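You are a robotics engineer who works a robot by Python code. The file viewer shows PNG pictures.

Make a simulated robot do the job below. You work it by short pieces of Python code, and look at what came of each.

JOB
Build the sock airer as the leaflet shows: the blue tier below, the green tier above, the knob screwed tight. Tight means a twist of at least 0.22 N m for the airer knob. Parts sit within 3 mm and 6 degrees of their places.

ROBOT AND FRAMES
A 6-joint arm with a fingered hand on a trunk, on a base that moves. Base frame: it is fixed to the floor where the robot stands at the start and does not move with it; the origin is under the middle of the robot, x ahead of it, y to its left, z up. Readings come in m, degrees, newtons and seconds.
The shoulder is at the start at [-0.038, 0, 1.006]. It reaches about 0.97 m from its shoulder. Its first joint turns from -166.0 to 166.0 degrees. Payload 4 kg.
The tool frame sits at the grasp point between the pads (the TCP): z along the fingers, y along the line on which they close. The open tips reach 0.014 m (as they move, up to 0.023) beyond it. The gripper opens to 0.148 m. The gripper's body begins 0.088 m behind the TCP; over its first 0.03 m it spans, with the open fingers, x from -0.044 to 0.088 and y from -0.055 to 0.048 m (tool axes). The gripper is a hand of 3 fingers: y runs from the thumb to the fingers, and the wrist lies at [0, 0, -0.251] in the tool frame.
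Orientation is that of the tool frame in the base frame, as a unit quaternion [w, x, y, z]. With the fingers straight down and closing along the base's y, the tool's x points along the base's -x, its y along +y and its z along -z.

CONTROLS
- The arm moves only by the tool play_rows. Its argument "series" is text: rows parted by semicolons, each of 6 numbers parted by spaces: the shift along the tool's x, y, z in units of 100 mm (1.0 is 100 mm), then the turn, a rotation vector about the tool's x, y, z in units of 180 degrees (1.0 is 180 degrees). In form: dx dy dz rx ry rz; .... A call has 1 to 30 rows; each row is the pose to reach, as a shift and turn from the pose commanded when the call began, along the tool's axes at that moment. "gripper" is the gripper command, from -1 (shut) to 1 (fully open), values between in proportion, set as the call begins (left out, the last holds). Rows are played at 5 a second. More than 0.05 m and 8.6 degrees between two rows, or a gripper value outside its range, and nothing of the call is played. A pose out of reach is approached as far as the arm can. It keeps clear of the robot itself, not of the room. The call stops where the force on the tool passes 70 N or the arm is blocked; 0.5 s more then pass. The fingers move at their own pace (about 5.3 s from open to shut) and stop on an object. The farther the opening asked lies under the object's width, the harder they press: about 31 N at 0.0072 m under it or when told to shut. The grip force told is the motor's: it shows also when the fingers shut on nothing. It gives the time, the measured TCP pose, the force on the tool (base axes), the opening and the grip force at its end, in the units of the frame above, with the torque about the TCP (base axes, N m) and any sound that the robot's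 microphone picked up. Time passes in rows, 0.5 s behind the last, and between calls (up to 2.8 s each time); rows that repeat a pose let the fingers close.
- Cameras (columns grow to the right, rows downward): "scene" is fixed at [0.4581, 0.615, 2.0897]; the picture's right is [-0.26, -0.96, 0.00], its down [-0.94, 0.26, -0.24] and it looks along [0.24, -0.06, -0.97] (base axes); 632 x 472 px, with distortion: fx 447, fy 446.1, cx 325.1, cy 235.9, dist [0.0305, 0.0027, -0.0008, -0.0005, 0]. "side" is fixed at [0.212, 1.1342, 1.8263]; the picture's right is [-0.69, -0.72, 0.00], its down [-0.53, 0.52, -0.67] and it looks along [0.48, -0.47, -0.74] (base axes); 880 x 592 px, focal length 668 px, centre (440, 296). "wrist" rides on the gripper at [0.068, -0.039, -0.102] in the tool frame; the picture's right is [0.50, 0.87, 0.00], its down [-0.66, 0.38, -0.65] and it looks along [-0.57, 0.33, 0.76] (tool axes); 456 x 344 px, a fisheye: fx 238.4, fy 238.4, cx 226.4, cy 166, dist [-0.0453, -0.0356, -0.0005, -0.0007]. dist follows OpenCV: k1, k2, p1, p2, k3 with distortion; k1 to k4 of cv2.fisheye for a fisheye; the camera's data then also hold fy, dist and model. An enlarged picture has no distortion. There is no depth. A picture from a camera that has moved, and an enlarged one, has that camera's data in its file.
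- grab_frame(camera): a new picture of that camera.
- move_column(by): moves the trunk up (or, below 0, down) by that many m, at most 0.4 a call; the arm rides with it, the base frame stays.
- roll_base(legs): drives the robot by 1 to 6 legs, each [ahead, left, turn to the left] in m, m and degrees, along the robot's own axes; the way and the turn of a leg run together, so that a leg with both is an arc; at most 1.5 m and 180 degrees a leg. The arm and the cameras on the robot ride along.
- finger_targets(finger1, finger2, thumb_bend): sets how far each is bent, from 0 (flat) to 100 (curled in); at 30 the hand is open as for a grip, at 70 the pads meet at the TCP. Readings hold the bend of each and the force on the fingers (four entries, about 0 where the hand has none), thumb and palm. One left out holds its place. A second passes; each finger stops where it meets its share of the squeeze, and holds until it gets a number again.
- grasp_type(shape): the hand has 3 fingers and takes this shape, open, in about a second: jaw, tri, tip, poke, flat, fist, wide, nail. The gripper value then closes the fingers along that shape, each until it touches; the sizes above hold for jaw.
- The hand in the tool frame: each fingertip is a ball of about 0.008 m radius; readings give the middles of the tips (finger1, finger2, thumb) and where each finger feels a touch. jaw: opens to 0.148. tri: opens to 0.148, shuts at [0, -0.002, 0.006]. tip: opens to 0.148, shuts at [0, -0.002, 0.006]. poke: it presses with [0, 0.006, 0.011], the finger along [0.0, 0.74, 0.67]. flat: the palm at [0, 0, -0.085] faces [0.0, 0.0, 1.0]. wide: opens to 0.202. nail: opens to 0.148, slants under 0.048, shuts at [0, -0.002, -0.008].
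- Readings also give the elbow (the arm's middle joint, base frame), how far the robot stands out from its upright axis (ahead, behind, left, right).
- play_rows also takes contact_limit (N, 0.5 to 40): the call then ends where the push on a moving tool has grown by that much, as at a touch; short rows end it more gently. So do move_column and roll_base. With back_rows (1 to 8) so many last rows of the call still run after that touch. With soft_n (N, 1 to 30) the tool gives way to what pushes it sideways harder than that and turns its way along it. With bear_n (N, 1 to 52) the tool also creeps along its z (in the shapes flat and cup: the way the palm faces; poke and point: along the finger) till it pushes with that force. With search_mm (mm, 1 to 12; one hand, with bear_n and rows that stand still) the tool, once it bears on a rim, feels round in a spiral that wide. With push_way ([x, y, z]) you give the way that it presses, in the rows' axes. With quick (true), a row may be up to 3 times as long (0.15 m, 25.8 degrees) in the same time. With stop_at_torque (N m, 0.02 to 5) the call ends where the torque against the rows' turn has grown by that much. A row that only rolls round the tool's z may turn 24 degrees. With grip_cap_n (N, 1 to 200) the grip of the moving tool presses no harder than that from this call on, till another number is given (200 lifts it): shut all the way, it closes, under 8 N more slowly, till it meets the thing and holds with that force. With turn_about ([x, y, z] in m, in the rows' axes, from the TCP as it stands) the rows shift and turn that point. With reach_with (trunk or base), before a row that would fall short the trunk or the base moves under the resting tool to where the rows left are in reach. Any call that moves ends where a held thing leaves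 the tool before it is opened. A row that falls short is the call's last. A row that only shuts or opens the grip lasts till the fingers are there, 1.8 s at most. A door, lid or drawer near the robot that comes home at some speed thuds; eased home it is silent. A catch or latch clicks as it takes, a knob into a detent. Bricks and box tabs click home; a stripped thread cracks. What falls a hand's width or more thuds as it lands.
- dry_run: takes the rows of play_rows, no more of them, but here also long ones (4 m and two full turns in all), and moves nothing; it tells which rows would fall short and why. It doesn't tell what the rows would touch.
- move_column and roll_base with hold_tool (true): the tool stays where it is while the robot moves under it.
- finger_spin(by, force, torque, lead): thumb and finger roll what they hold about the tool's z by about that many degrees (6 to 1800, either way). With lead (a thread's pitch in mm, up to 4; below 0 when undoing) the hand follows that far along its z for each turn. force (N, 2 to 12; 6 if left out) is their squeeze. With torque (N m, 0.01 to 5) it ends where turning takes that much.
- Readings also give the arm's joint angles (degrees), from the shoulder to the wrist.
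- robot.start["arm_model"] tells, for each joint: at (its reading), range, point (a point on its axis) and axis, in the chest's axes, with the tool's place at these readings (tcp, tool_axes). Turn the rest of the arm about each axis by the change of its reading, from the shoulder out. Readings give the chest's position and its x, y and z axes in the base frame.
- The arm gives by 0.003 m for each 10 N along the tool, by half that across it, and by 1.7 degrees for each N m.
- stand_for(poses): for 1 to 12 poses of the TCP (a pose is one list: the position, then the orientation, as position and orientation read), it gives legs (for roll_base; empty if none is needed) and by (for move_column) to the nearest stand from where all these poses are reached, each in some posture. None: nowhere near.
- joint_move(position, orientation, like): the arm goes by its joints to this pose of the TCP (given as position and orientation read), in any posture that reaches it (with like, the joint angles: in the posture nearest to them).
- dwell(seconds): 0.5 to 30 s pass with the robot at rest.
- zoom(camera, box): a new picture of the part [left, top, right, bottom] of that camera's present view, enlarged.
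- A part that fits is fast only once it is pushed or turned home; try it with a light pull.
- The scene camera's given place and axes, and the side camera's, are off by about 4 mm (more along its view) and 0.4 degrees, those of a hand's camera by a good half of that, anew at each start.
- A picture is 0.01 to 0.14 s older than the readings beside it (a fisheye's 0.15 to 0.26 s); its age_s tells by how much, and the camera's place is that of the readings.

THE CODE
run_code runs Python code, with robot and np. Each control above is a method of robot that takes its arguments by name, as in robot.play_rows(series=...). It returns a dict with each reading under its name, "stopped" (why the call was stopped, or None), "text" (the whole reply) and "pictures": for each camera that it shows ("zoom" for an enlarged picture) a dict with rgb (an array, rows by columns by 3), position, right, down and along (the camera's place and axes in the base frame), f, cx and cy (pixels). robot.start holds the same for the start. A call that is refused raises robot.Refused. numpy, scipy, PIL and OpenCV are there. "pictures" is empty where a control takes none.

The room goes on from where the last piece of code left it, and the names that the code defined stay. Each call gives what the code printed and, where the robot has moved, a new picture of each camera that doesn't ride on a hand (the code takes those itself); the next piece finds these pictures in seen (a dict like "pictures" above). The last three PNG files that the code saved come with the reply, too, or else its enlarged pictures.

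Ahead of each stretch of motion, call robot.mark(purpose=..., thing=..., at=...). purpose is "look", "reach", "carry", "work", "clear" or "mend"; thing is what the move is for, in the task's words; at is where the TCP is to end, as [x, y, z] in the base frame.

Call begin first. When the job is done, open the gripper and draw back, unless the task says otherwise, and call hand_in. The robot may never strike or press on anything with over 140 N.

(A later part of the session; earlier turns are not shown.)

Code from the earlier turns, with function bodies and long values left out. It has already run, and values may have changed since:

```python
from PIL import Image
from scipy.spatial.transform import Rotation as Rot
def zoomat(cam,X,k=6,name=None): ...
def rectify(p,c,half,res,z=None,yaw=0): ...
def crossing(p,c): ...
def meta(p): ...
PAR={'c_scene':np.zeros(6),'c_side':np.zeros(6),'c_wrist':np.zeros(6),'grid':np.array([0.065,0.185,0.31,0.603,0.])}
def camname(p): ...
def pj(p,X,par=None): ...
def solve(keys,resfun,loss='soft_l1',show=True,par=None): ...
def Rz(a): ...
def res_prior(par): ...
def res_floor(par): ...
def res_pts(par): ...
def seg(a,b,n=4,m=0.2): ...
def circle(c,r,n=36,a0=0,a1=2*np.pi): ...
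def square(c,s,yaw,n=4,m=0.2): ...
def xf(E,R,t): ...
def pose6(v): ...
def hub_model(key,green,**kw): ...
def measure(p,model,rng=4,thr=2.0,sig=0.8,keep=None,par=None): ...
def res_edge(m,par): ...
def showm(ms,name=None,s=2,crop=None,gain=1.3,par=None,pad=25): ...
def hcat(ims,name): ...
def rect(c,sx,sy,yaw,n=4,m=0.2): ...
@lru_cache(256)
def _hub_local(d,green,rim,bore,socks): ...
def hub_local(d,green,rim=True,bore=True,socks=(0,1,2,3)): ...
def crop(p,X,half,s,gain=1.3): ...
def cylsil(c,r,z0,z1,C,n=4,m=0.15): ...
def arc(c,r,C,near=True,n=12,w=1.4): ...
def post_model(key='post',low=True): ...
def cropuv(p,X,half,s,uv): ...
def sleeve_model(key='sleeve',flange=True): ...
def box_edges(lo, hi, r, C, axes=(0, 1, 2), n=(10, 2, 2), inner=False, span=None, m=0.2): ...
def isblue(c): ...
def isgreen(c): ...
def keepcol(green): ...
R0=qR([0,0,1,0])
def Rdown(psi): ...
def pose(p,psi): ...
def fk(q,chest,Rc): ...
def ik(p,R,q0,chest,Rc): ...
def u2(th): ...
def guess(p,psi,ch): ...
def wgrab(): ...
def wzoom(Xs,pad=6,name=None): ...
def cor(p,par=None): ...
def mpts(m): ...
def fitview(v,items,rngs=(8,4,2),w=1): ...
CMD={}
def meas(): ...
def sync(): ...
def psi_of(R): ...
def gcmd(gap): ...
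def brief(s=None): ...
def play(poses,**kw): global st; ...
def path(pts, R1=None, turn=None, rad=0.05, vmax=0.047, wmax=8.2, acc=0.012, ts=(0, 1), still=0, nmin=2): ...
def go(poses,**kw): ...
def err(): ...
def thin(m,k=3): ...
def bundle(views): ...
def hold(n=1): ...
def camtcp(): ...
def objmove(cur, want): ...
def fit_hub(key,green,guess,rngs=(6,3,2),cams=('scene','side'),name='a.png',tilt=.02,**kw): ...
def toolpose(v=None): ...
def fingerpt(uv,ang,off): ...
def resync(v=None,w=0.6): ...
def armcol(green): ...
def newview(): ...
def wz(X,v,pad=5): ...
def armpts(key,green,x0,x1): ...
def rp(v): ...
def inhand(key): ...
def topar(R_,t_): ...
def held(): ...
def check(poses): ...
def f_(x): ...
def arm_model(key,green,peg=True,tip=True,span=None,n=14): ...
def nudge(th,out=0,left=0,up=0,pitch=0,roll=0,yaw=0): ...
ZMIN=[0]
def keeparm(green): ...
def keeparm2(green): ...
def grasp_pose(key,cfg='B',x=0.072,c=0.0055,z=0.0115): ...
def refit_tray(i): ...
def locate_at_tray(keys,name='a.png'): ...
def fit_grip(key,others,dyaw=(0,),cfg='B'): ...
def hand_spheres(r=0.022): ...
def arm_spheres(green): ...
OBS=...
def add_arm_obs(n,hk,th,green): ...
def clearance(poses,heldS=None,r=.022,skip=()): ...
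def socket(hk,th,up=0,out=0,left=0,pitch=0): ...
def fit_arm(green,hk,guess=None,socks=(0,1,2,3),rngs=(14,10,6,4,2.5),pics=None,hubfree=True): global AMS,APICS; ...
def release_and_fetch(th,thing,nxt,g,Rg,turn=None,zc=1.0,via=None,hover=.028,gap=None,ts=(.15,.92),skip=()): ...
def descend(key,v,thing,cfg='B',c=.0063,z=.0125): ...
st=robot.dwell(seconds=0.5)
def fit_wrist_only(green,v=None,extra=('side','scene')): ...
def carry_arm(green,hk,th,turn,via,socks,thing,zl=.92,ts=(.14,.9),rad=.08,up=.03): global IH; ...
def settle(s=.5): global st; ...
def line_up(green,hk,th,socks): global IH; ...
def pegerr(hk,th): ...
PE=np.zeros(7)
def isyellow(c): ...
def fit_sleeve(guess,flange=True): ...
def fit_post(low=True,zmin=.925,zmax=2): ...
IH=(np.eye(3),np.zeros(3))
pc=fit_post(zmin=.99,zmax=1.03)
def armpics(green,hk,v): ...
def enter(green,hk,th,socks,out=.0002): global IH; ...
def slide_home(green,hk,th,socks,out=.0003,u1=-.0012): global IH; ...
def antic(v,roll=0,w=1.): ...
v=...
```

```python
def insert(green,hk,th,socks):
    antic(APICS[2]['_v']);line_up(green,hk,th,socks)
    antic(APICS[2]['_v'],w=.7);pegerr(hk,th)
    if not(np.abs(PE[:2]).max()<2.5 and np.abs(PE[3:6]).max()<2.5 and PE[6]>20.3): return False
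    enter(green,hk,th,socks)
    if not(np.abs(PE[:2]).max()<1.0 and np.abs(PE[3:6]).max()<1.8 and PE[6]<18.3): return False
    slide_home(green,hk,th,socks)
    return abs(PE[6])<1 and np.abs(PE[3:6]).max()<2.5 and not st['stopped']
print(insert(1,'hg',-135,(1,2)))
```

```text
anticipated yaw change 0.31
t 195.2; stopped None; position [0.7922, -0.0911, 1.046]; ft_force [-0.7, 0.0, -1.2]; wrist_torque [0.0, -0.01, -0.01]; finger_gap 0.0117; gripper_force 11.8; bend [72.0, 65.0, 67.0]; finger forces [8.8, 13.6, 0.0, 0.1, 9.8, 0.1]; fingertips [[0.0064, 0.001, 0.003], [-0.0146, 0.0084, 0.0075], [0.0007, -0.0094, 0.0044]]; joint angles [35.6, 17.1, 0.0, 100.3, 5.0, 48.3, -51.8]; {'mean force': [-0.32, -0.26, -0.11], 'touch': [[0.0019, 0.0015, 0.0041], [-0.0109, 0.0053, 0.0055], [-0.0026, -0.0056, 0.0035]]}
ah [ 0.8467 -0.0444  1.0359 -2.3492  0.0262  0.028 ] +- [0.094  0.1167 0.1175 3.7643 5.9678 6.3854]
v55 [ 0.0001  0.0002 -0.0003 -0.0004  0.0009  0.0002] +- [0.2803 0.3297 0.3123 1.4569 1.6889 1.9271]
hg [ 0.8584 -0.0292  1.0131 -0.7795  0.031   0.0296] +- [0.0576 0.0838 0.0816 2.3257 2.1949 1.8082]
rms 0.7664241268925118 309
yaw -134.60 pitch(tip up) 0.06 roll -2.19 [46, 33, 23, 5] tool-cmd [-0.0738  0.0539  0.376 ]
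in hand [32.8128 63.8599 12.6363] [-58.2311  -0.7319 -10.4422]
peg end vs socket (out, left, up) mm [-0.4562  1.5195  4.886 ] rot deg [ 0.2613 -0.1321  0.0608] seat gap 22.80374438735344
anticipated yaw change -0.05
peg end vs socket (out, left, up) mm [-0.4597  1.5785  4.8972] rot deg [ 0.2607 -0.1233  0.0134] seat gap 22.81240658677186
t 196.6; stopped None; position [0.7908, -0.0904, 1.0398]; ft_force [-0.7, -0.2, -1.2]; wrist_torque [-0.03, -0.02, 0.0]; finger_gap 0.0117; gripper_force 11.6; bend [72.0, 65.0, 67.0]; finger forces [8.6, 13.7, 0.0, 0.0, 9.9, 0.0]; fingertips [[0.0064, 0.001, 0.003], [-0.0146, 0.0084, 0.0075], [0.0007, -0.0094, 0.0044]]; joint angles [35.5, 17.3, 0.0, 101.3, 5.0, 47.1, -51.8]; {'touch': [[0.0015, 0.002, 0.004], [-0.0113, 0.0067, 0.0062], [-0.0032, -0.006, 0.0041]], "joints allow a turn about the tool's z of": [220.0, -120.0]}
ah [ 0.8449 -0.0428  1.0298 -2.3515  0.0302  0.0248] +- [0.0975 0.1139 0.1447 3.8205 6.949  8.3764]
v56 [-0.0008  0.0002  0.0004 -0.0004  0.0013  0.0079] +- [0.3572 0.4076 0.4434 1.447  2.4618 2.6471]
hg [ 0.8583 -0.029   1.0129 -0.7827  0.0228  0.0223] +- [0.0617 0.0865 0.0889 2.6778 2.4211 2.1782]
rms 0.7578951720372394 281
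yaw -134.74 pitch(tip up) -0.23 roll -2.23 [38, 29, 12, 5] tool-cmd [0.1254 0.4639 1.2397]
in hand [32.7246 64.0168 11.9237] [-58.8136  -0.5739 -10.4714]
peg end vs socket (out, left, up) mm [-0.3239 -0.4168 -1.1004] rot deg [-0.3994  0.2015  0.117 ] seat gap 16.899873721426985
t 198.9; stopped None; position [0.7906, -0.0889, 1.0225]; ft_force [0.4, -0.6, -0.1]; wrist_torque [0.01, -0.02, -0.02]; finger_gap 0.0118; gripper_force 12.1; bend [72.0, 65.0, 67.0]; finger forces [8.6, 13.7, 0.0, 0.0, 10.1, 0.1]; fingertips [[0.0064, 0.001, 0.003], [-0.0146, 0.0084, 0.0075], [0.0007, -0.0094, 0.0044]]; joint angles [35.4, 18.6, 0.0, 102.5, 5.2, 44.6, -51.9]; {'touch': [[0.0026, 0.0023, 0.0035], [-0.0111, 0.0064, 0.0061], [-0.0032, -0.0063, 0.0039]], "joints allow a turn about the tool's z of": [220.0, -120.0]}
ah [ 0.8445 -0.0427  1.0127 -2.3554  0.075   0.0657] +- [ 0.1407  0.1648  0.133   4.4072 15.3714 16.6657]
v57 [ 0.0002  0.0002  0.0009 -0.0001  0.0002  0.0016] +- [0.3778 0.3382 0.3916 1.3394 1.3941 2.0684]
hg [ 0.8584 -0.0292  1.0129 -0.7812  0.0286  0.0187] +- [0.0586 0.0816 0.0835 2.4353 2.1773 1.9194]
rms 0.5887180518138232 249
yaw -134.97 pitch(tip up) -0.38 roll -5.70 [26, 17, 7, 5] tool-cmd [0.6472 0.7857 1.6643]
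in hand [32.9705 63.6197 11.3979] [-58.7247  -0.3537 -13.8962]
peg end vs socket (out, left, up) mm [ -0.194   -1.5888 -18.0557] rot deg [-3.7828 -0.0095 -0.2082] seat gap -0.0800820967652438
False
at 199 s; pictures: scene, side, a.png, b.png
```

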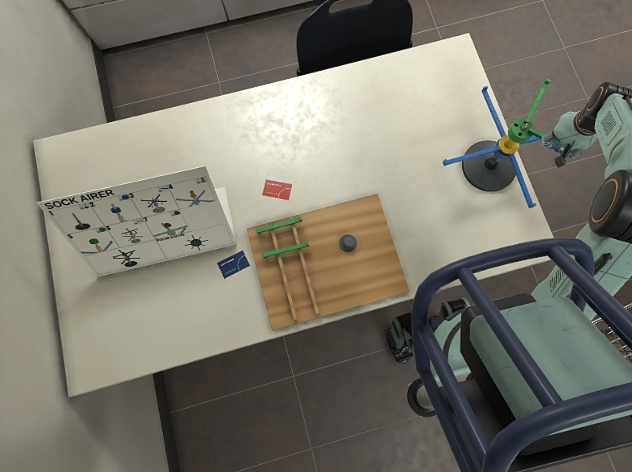

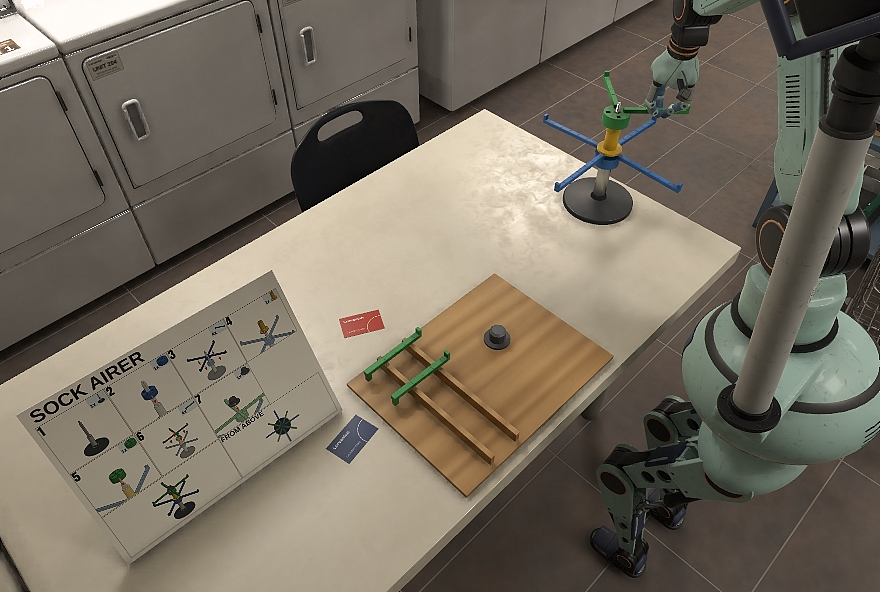

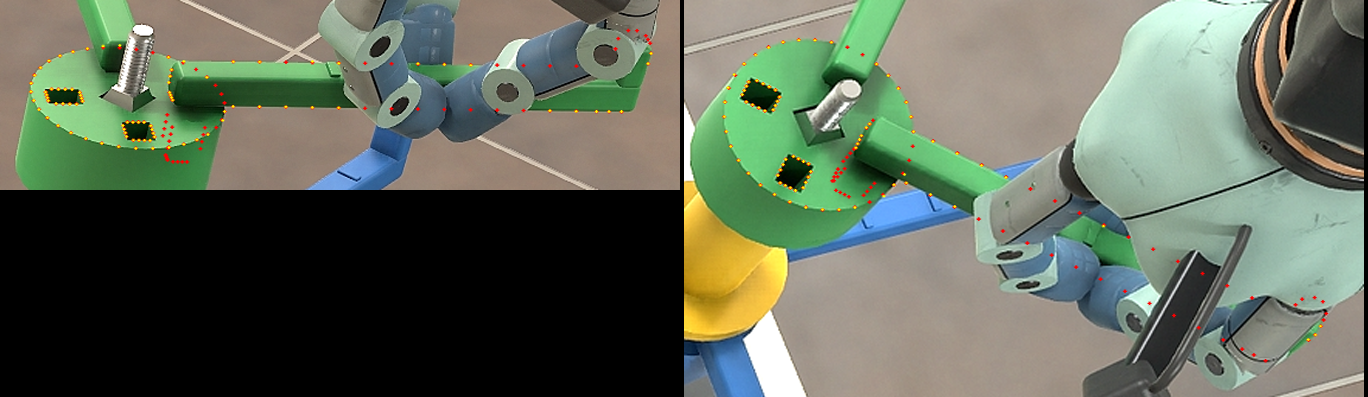

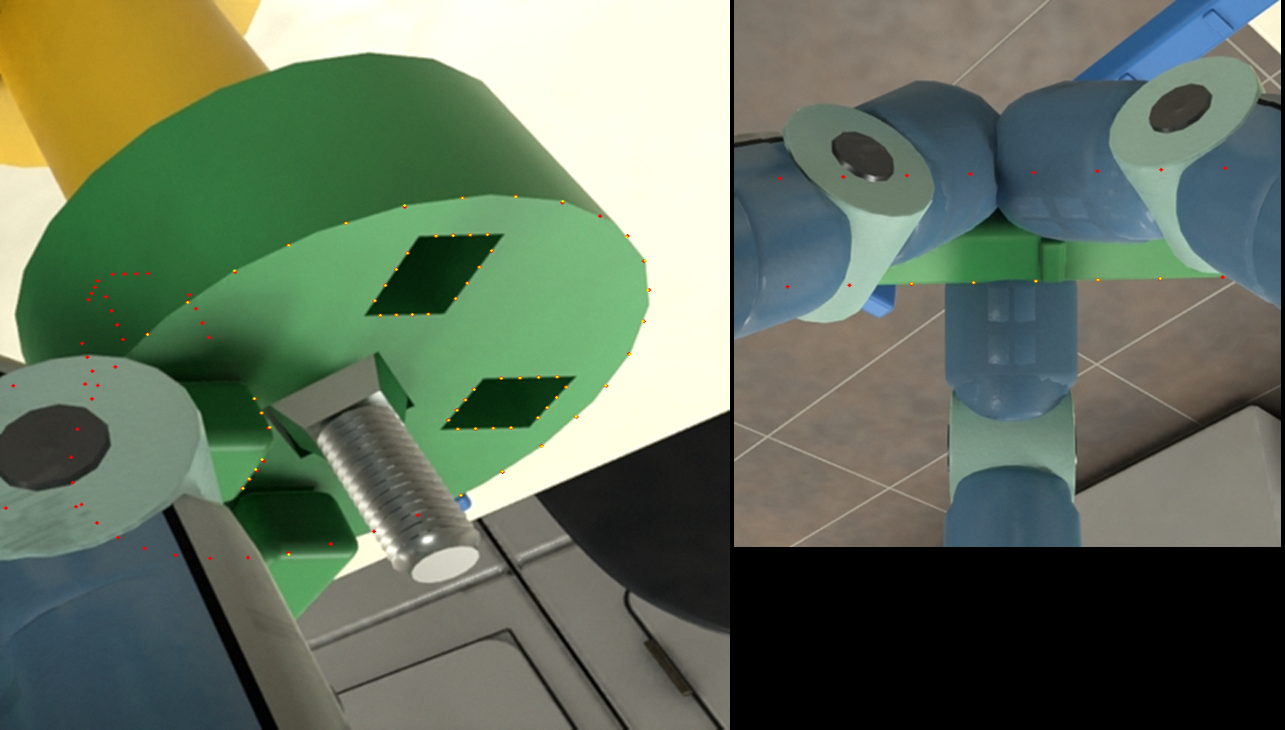

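```python
import inspect
ZMIN[0]=0
refit_tray(5);refit_tray(5);refit_tray(7)
print(PAR['a5'],PAR['a7'])
print(OBS.keys() if isinstance(OBS,dict) else len(OBS))
```

```text
a5 moved [ 0.1418 -0.0575 -0.1894 -0.5602]
a5 moved [-0.1084  0.048   0.0899  0.3514]
a7 moved [-0.1242  0.0793  0.1911  0.1586]
[ 0.7576  0.7227  0.7929 -1.5468] [ 0.8343  0.7232  0.793  -1.5642]
dict_keys(['post', 'hubb', 'leaf', 'b180', 'b180t', 'b270', 'b270t', 'b90', 'b90t', 'b0', 'b0t', 'hubg', 'g315', 'g315t'])
at 199 s; pictures: 672_zoom.png, 673_zoom.png, 674_zoom.png
```

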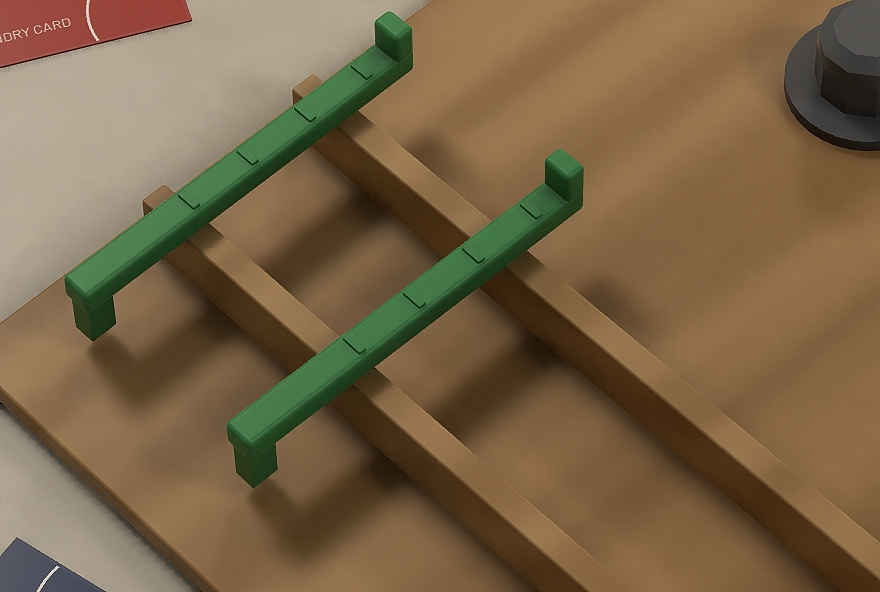

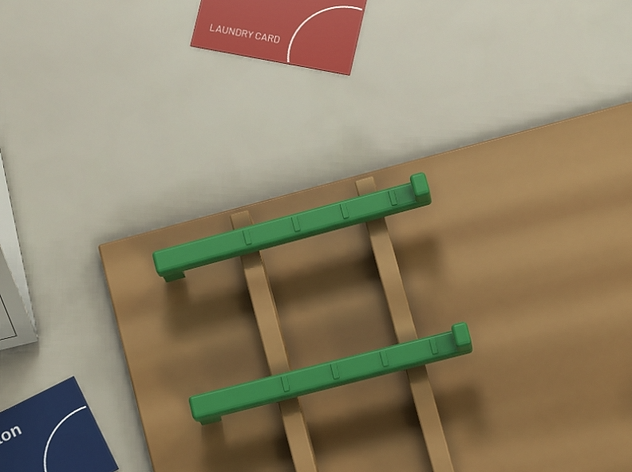

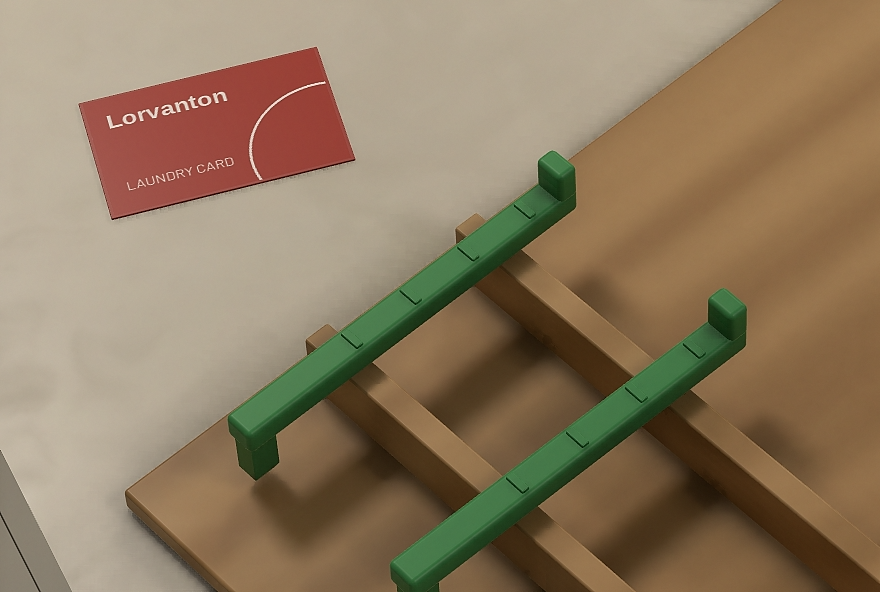

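```python
ims=[]
for key in('a5','a7'):
    ps=[zoomat(c,PAR[key][:3]+[0,-.065,0],6) for c in('scene','side')]
    for rng in(10,6,3,2):
        ms=[measure(p,arm_model(key,1),rng,keep=keeparm(1)) for p in ps];solve([key],lambda par:[res_edge(m,par) for m in ms],show=rng==2,loss='cauchy')
    ims.append([showm([m],None,700,True) for m in ms])
hcat(ims[0],'a.png');hcat(ims[1],'b.png')
```

```text
a5 [ 0.7577  0.7227  0.7928 -1.5852] +- [0.0707 0.0546 0.1381 0.5746]
rms 0.4665124730124774 108
a7 [ 0.8343  0.7232  0.7929 -1.5644] +- [0.0805 0.0555 0.1383 0.606 ]
rms 0.4817370286914818 110
at 199 s; pictures: a.png, b.png
```

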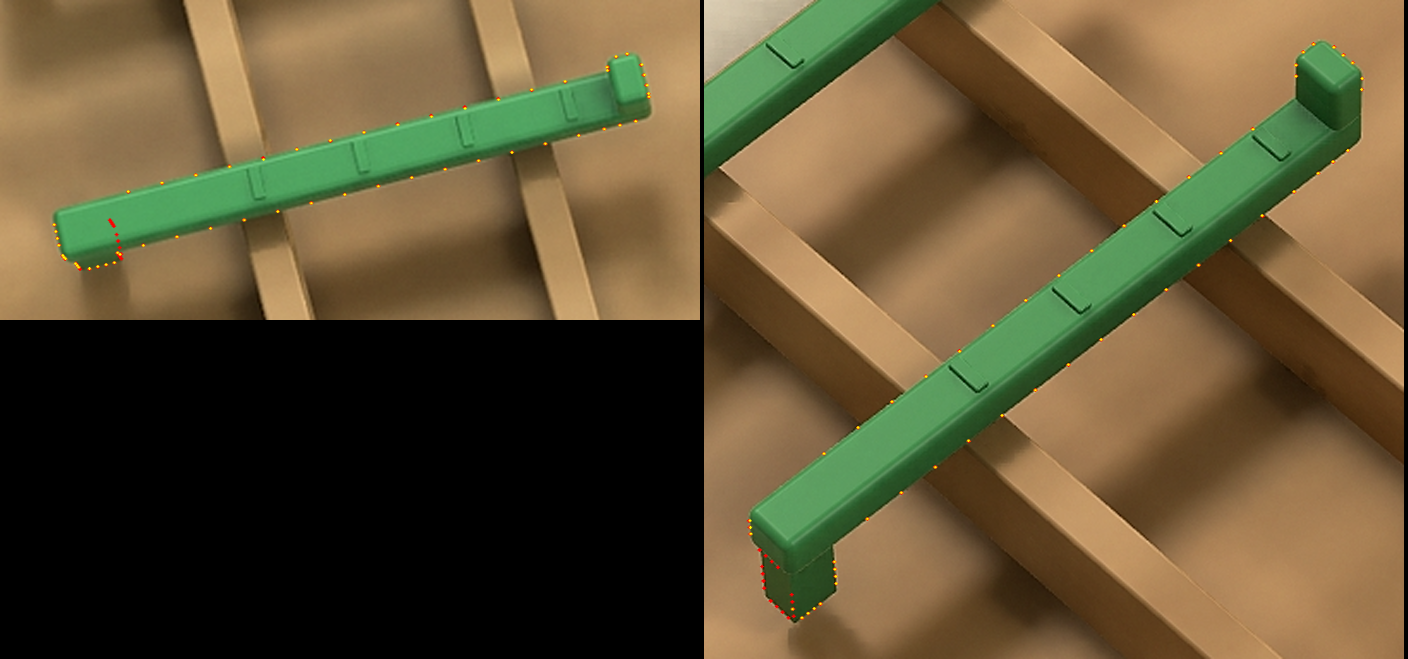

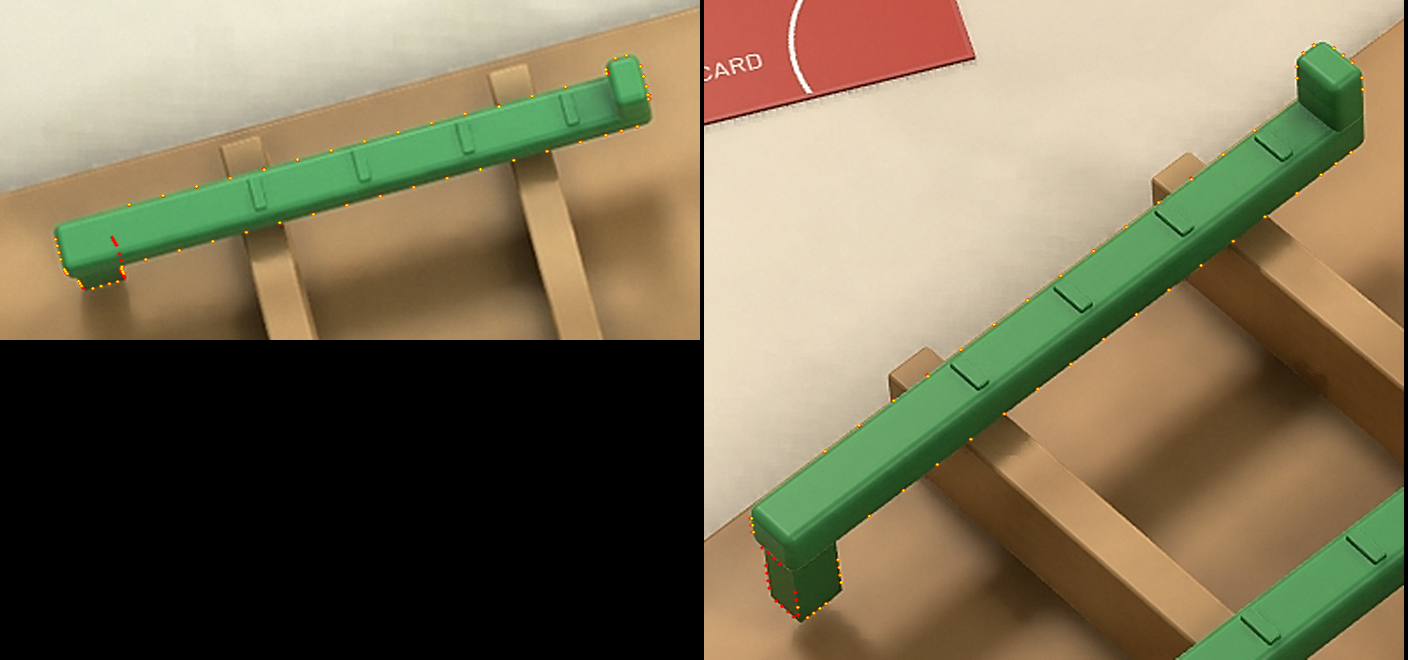

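```python
g,Rg=grasp_pose('a5')
release_and_fetch(-135,'green arm','green arm',g,Rg,zc=1.12,via=[[.75,.2,1.09]])
add_arm_obs('g225','hg',-135,1); v=locate_at_tray(['a5','a7'],'c.png')
zoomat('side',[*pc,1.0],4,'a.png');print(g)
```

```text
rows 26 min [-49.  -3.   0.  81. -10.  44. -52.] max [ 36.  50.   0. 120.   5.  55.  -2.] err 0.0
clearance {'post': (44, 1), 'hubg': (39, 1), 'g315': (57, 1)} of 26
t 200.2; stopped None; position [0.7907, -0.0888, 1.0224]; ft_force [-0.5, 0.1, -0.9]; wrist_torque [0.02, 0.0, 0.0]; finger_gap 0.0317; gripper_force 0.1; bend [62.0, 62.0, 61.0]; finger forces [0.0, 0.0, 0.1, 0.0, 0.0, 0.0]; fingertips [[0.0183, 0.011, 0.0061], [-0.0212, 0.0122, 0.006], [0.0003, -0.0218, 0.0051]]; joint angles [35.4, 18.6, 0.0, 102.5, 5.2, 44.6, -51.9]; {'mean force': [-0.42, -0.37, -0.08], "joints allow a turn about the tool's z of": [220.0, -120.0]}
t 205.6; stopped None; position [0.7555, 0.6493, 0.8296]; ft_force [-0.3, -0.1, 0.4]; wrist_torque [0.01, -0.01, 0.03]; finger_gap 0.0323; gripper_force 0.1; bend [62.0, 62.0, 61.0]; finger forces [0.0, 0.0, 0.0, 0.0, 0.1, 0.0]; fingertips [[0.0201, 0.0128, 0.0062], [-0.0203, 0.0125, 0.0063], [0.0003, -0.0218, 0.0051]]; joint angles [-47.9, 50.7, 0.0, 80.7, -8.3, 44.0, -5.4]; {'mean force': [0.02, -0.21, -0.23], "joints allow a turn about the tool's z of": [170.0, -160.0]}
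v58 [-0.0018 -0.0001 -0.0003  0.0019  0.0003  0.0015] +- [0.1679 0.46   0.2228 1.8138 1.3073 1.346 ]
rms 0.6655250720624707 74
cmd [0.7512 0.6508 0.8323] fit [0.7532 0.6497 0.8299] cam [0.755  0.6494 0.8303] rot [-0.0777 -0.0167 -0.0385]
[0.7512 0.6508 0.8043]
at 206 s; pictures: scene, side, c.png, a.png
```

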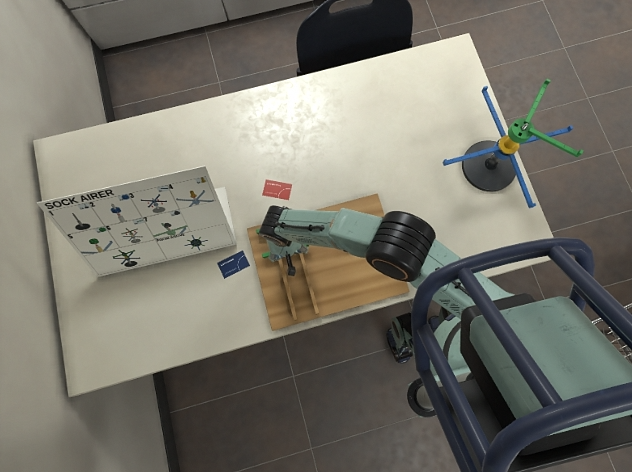

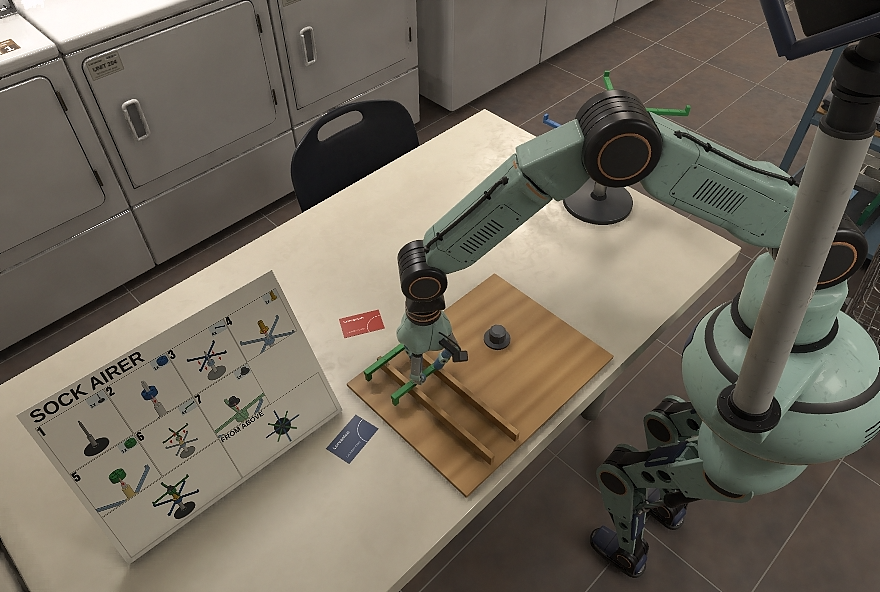

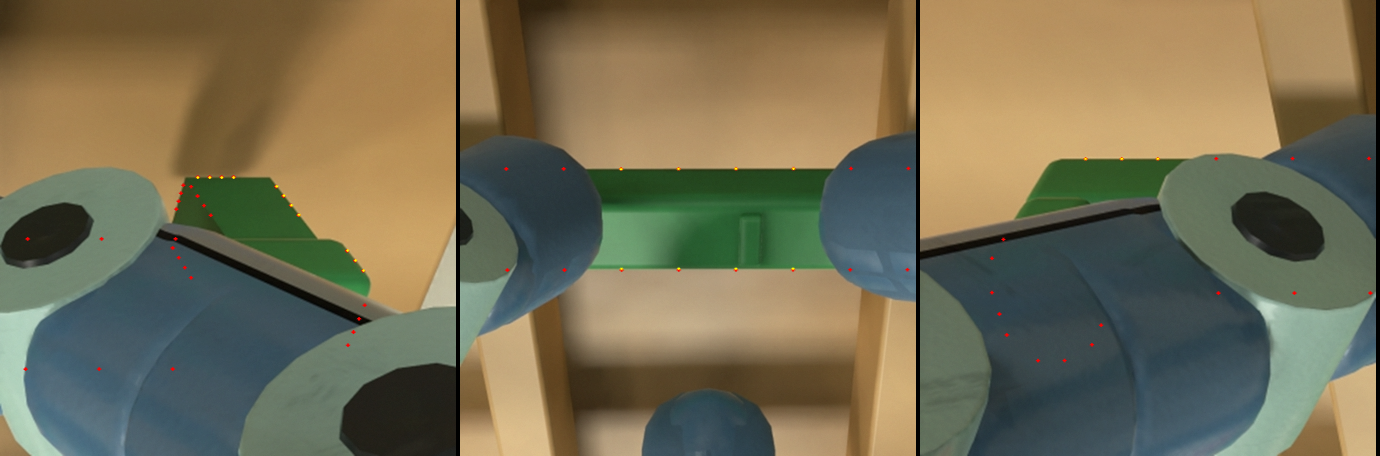

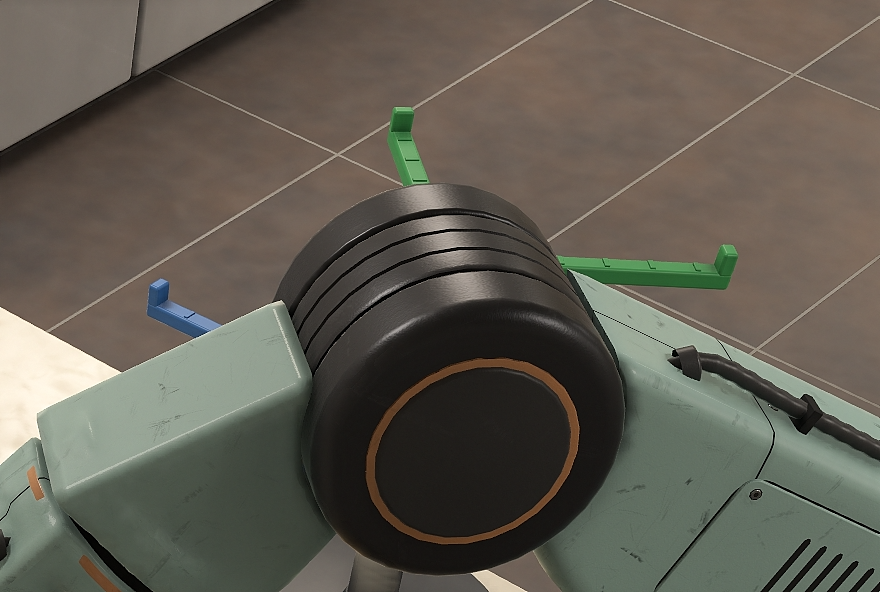

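```python
if descend('a5',v,'green arm','B',c=.0058,z=.0125):
    go(hold(1),gripper=-1,grip_cap_n=12);brief(); v=fit_grip('a5',['a7'],(0,3,6),'B')
print(PAR['hg'])
zoomat('scene',[*pc,1.0],6,'c.png');
```

```text
STOPPED stopped in row 6: the force on the tool changed by as much as was asked; the commanded pose now lies on the row's line, as far along as the tool got
t 207.3; stopped stopped in row 6: the force on the tool changed by as much as was asked; the commanded pose now lies on the row's line, as far along as the tool got; position [0.7524, 0.649, 0.8144]; ft_force [-0.6, -0.2, -0.7]; wrist_torque [-0.03, 0.0, -0.01]; finger_gap 0.0257; gripper_force 0.1; bend [63.0, 62.0, 63.0]; finger forces [0.0, 0.1, 0.0, 0.1, 0.0, 0.0]; fingertips [[0.0175, 0.01, 0.0066], [-0.0199, 0.0111, 0.0062], [0.0006, -0.0212, 0.0055]]; joint angles [-47.9, 52.2, 0.0, 80.6, -8.6, 42.6, -5.1]; {"joints allow a turn about the tool's z of": [170.0, -160.0], 'stopped in row 6': "the force on the tool changed by as much as was asked; the commanded pose now lies on the row's line, as far along as the tool got"}
[0.7506 0.6501 0.8152] [0.7509 0.6508 0.8053]
[ 0.8584 -0.0292  1.0129 -0.7812  0.0286  0.0187]
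at 207 s; pictures: scene, side, c.png
```

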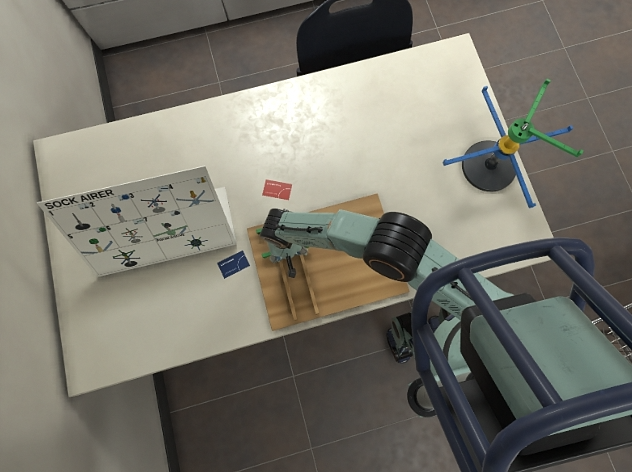

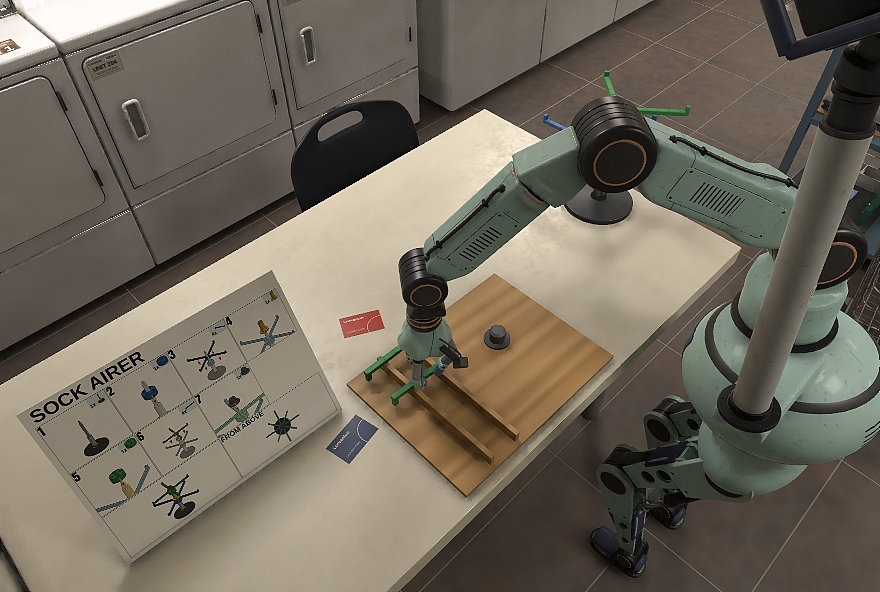

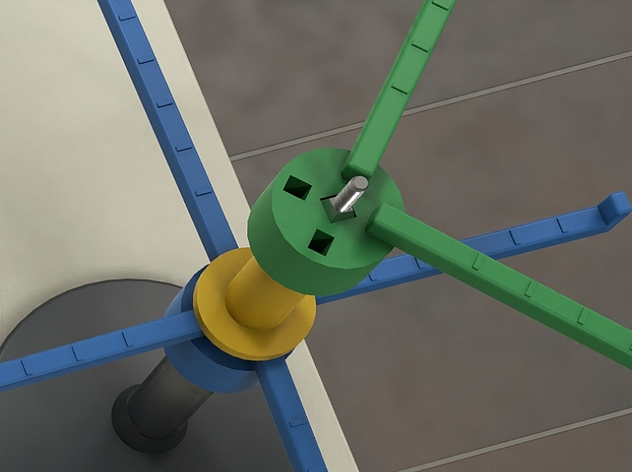

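```python
zoomat('side',[.79,.65,.81],6,'a.png');Image.fromarray(wgrab()['rgb']).resize((912,688),Image.BICUBIC).save('b.png')
ims=[]
for key in('a5','a7'):
    old=PAR[key].copy()
    ps=[zoomat(c,PAR[key][:3]+[0,-.065,0],6) for c in('scene','side')]
    for rng in(10,6,3,2):
        ms=[measure(p,arm_model(key,1),rng,keep=keeparm(1)) for p in ps];solve([key],lambda par:[res_edge(m,par) for m in ms]+[(par[key][2]-old[2])/.0001],show=rng==2,loss='cauchy')
    print(key,(PAR[key]-old)*1000)
    ims+=[showm([ms[1]],None,700,True)]
hcat(ims,'c.png');print(CMD['p'],camtcp())
```

```text
a5 [ 0.7578  0.7232  0.793  -1.617 ] +- [0.0945 0.0638 0.2159 1.1429]
rms 0.550410237429837 48
a5 [  0.0722   0.4989   0.149  -31.7385]
a7 [ 0.8343  0.7231  0.793  -1.5647] +- [0.0839 0.0774 0.1051 1.5364]
rms 0.40720347106852967 38
a7 [ 0.0056 -0.0871  0.0287 -0.3497]
[0.7524 0.649  0.8144] [0.7506 0.6501 0.8152]
at 207 s; pictures: a.png, b.png, c.png
```

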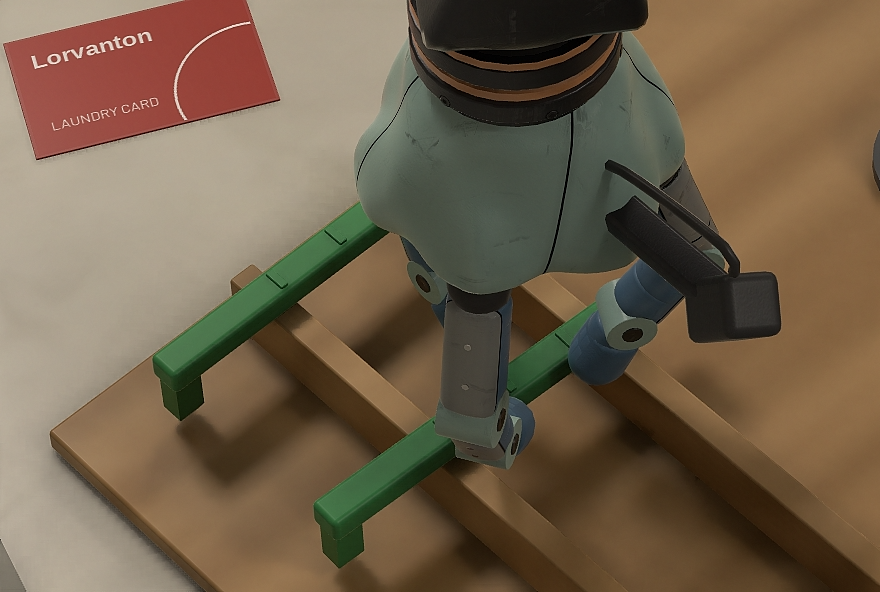

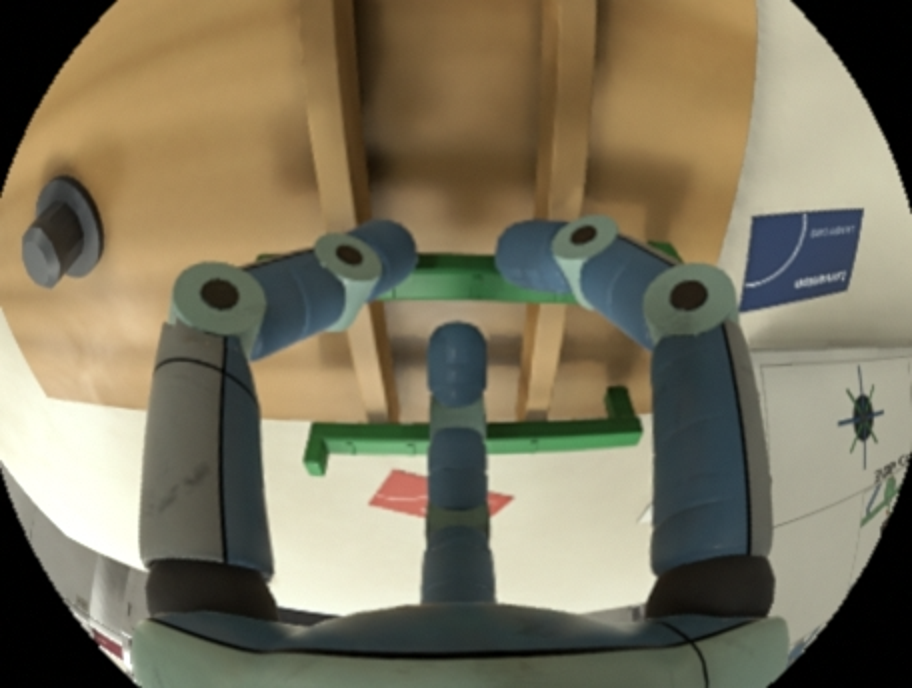

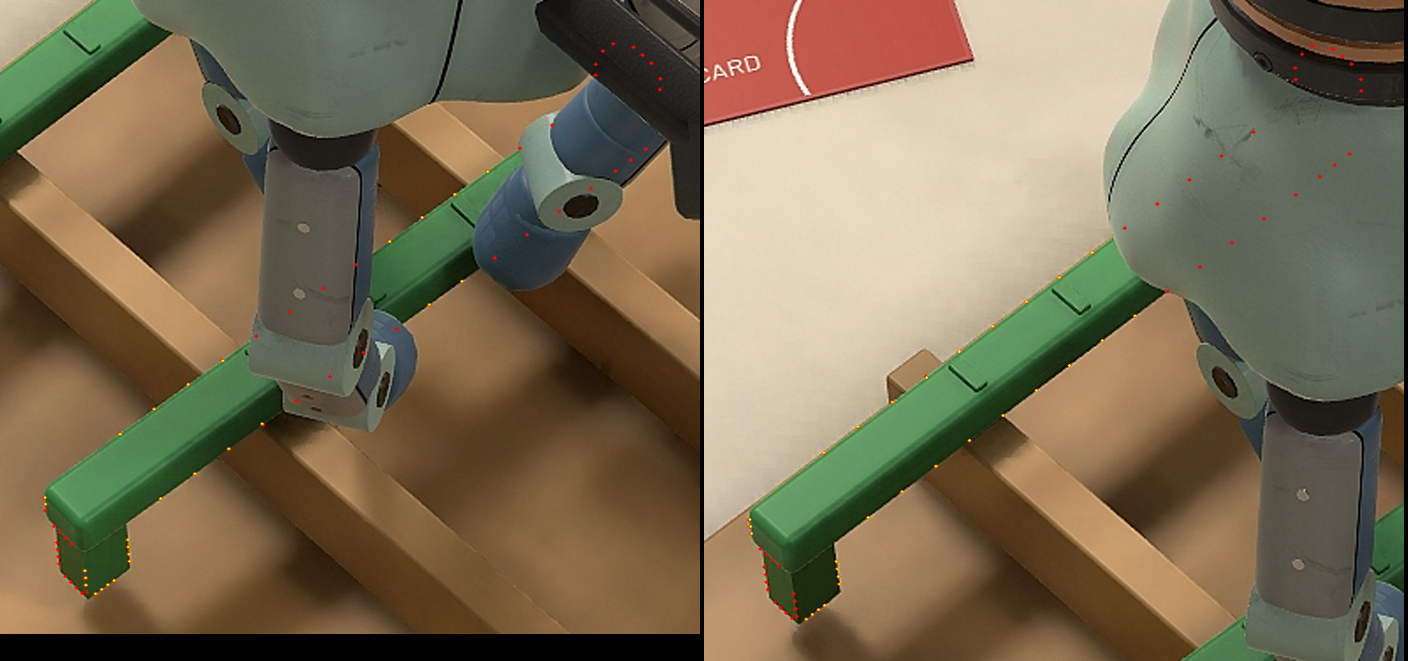

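```python
v=locate_at_tray(['a5','a7'],'c.png')
tp,tR=toolpose(v);Ra,ta=pose6(PAR['a5'])
for t in st['fingertips']: print(Ra.T@(tp+tR@t-ta)*1000)
print(PAR['armdim'],grasp_pose('a5',c=.0058,z=.0125)[0])
print(st['text'])
```

```text
v59 [ 0.0006  0.0003 -0.0001  0.0009  0.0004  0.0007] +- [0.1532 0.4288 0.2162 1.6501 1.3077 1.4267]
rms 0.6688386218856482 70
cmd [0.7524 0.649  0.8144] fit [0.7512 0.6506 0.8151] cam [0.7506 0.6501 0.8152] rot [0.052  0.0252 0.0374]
[ 55.7648 -13.9599  15.4839]
[72.5196 19.4951 15.8979]
[ 91.2466 -13.8637  16.6221]
[0.0116 0.0103 0.0016 0.0064 0.1699 0.135  0.0077 0.0119 0.01   0.0081 0.0168] [0.7487 0.6515 0.8055]
t: 207.3
position: [0.7524, 0.649, 0.8144]
orientation: [0.001, 0.266, 0.964, -0.002]
ft_force: [-0.6, -0.2, -0.7]
wrist_torque: [-0.03, 0.0, -0.01]
finger_gap: 0.0257
gripper_force: 0.1
shape: jaw
bend: [63.0, 62.0, 63.0]
finger forces: [0.0, 0.1, 0.0, 0.1, 0.0, 0.0]
fingertips: [[0.0175, 0.01, 0.0066], [-0.0199, 0.0111, 0.0062], [0.0006, -0.0212, 0.0055]]
joint angles: [-47.9, 52.2, 0.0, 80.6, -8.6, 42.6, -5.1]
elbow: [0.5948, 0.4429, 1.293]
joints allow a turn about the tool's z of: [170.0, -160.0]
trunk travel left (down, up): [-0.275, 0.042]
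robot x, y, heading: [0.3793, 0.2092, 0.1]
stands out: [0.435, 0.278, 0.505, 0.26]
chest position: [0.3257, 0.2058, 1.1291]
chest axes: [[0.9912, 0.0001, -0.1323], [-0.0001, 1.0, 0.0001], [0.1323, 0.0, 0.9912]]
stopped in row 6: the force on the tool changed by as much as was asked; the commanded pose now lies on the row's line, as far along as the tool got
at 207 s; pictures: c.png
```

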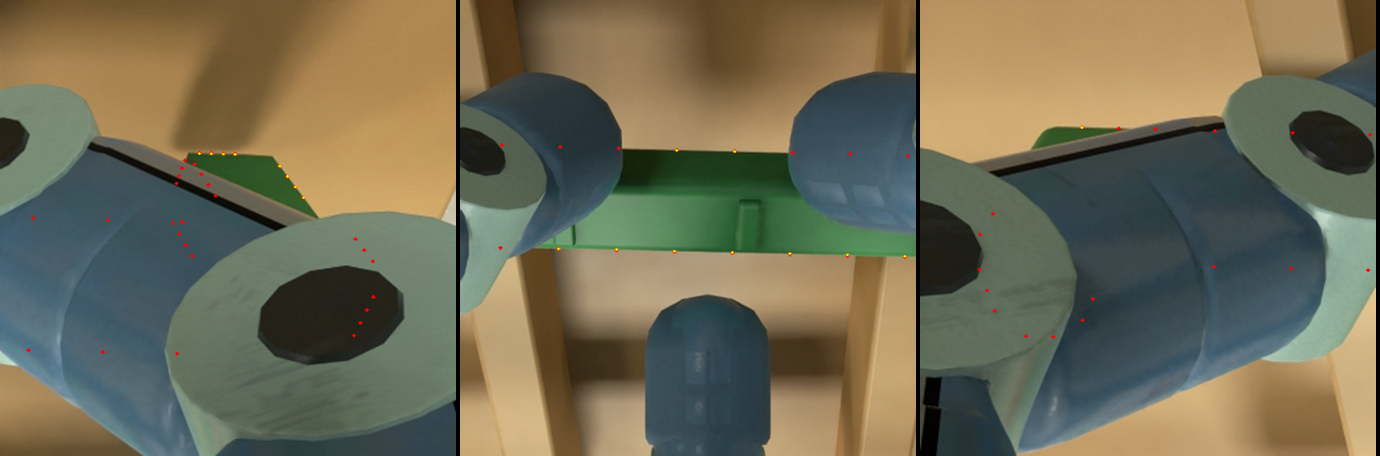

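```python
CMD['p']=tp
g,Rg=grasp_pose('a5',c=.0052,z=.0125)
robot.mark(purpose='reach',thing='green arm',at=[float(x) for x in g])
go(path([g+[0,0,.007],g],Rg,rad=.003,vmax=.004,acc=.004,ts=(0,.7)),contact_limit=5);brief();wgrab();print(camtcp(),g)
if not st['stopped'] and max(st['finger forces'])<2 and abs(camtcp()[2]-g[2])<.002:
    go(hold(1),gripper=-1,grip_cap_n=12);brief(); v=fit_grip('a5',['a7'],(0,3,6),'B')
```

```text
t 208.4; stopped None; position [0.7514, 0.6515, 0.805]; ft_force [0.2, 0.0, 0.3]; wrist_torque [-0.02, 0.02, 0.03]; finger_gap 0.0255; gripper_force 0.0; bend [63.0, 62.0, 63.0]; finger forces [0.2, 0.0, 0.0, 0.0, 0.1, 0.1]; fingertips [[0.0175, 0.01, 0.0066], [-0.0189, 0.0099, 0.0062], [0.0006, -0.0212, 0.0055]]; joint angles [-48.1, 53.3, 0.0, 80.3, -8.7, 41.9, -2.9]; {"joints allow a turn about the tool's z of": [170.0, -170.0]}
[0.7499 0.6523 0.8053] [0.7493 0.6515 0.8055]
t 210.1; stopped None; position [0.7514, 0.6515, 0.805]; ft_force [0.4, -0.2, -0.1]; wrist_torque [-0.03, -0.01, 0.02]; finger_gap 0.012; gripper_force 12.1; bend [71.0, 65.0, 67.0]; finger forces [9.5, 12.2, 0.0, 0.0, 8.8, 0.1]; fingertips [[0.0063, 0.0014, 0.0028], [-0.0153, 0.0083, 0.0065], [0.0001, -0.01, 0.0041]]; joint angles [-48.1, 53.3, 0.0, 80.3, -8.7, 41.8, -2.9]; {'mean force': [-0.15, 0.07, 0.09], 'touch': [[0.0029, 0.0007, 0.0036], [-0.0111, 0.0059, 0.0056], [-0.0023, -0.0057, 0.0049]], "joints allow a turn about the tool's z of": [170.0, -170.0]}
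v60 [-0.0024  0.0005  0.0009  0.0003 -0.0002  0.0005] +- [0.9633 0.5855 0.6317 1.2434 1.5429 2.1704]
rms 0.7491011165487331 30
cmd [0.7493 0.6515 0.8055] fit [0.7474 0.6528 0.8061] cam [0.7498 0.6523 0.8052] rot [-0.1136 -0.087  -0.0665]
52 [ 0.753   0.723   0.7955 -1.5428  0.0105  0.1221] yaw -88.45 pitch(tip up) -0.79 roll -6.98
at 210 s; pictures: scene, side, c.png, a.png, b.png
```

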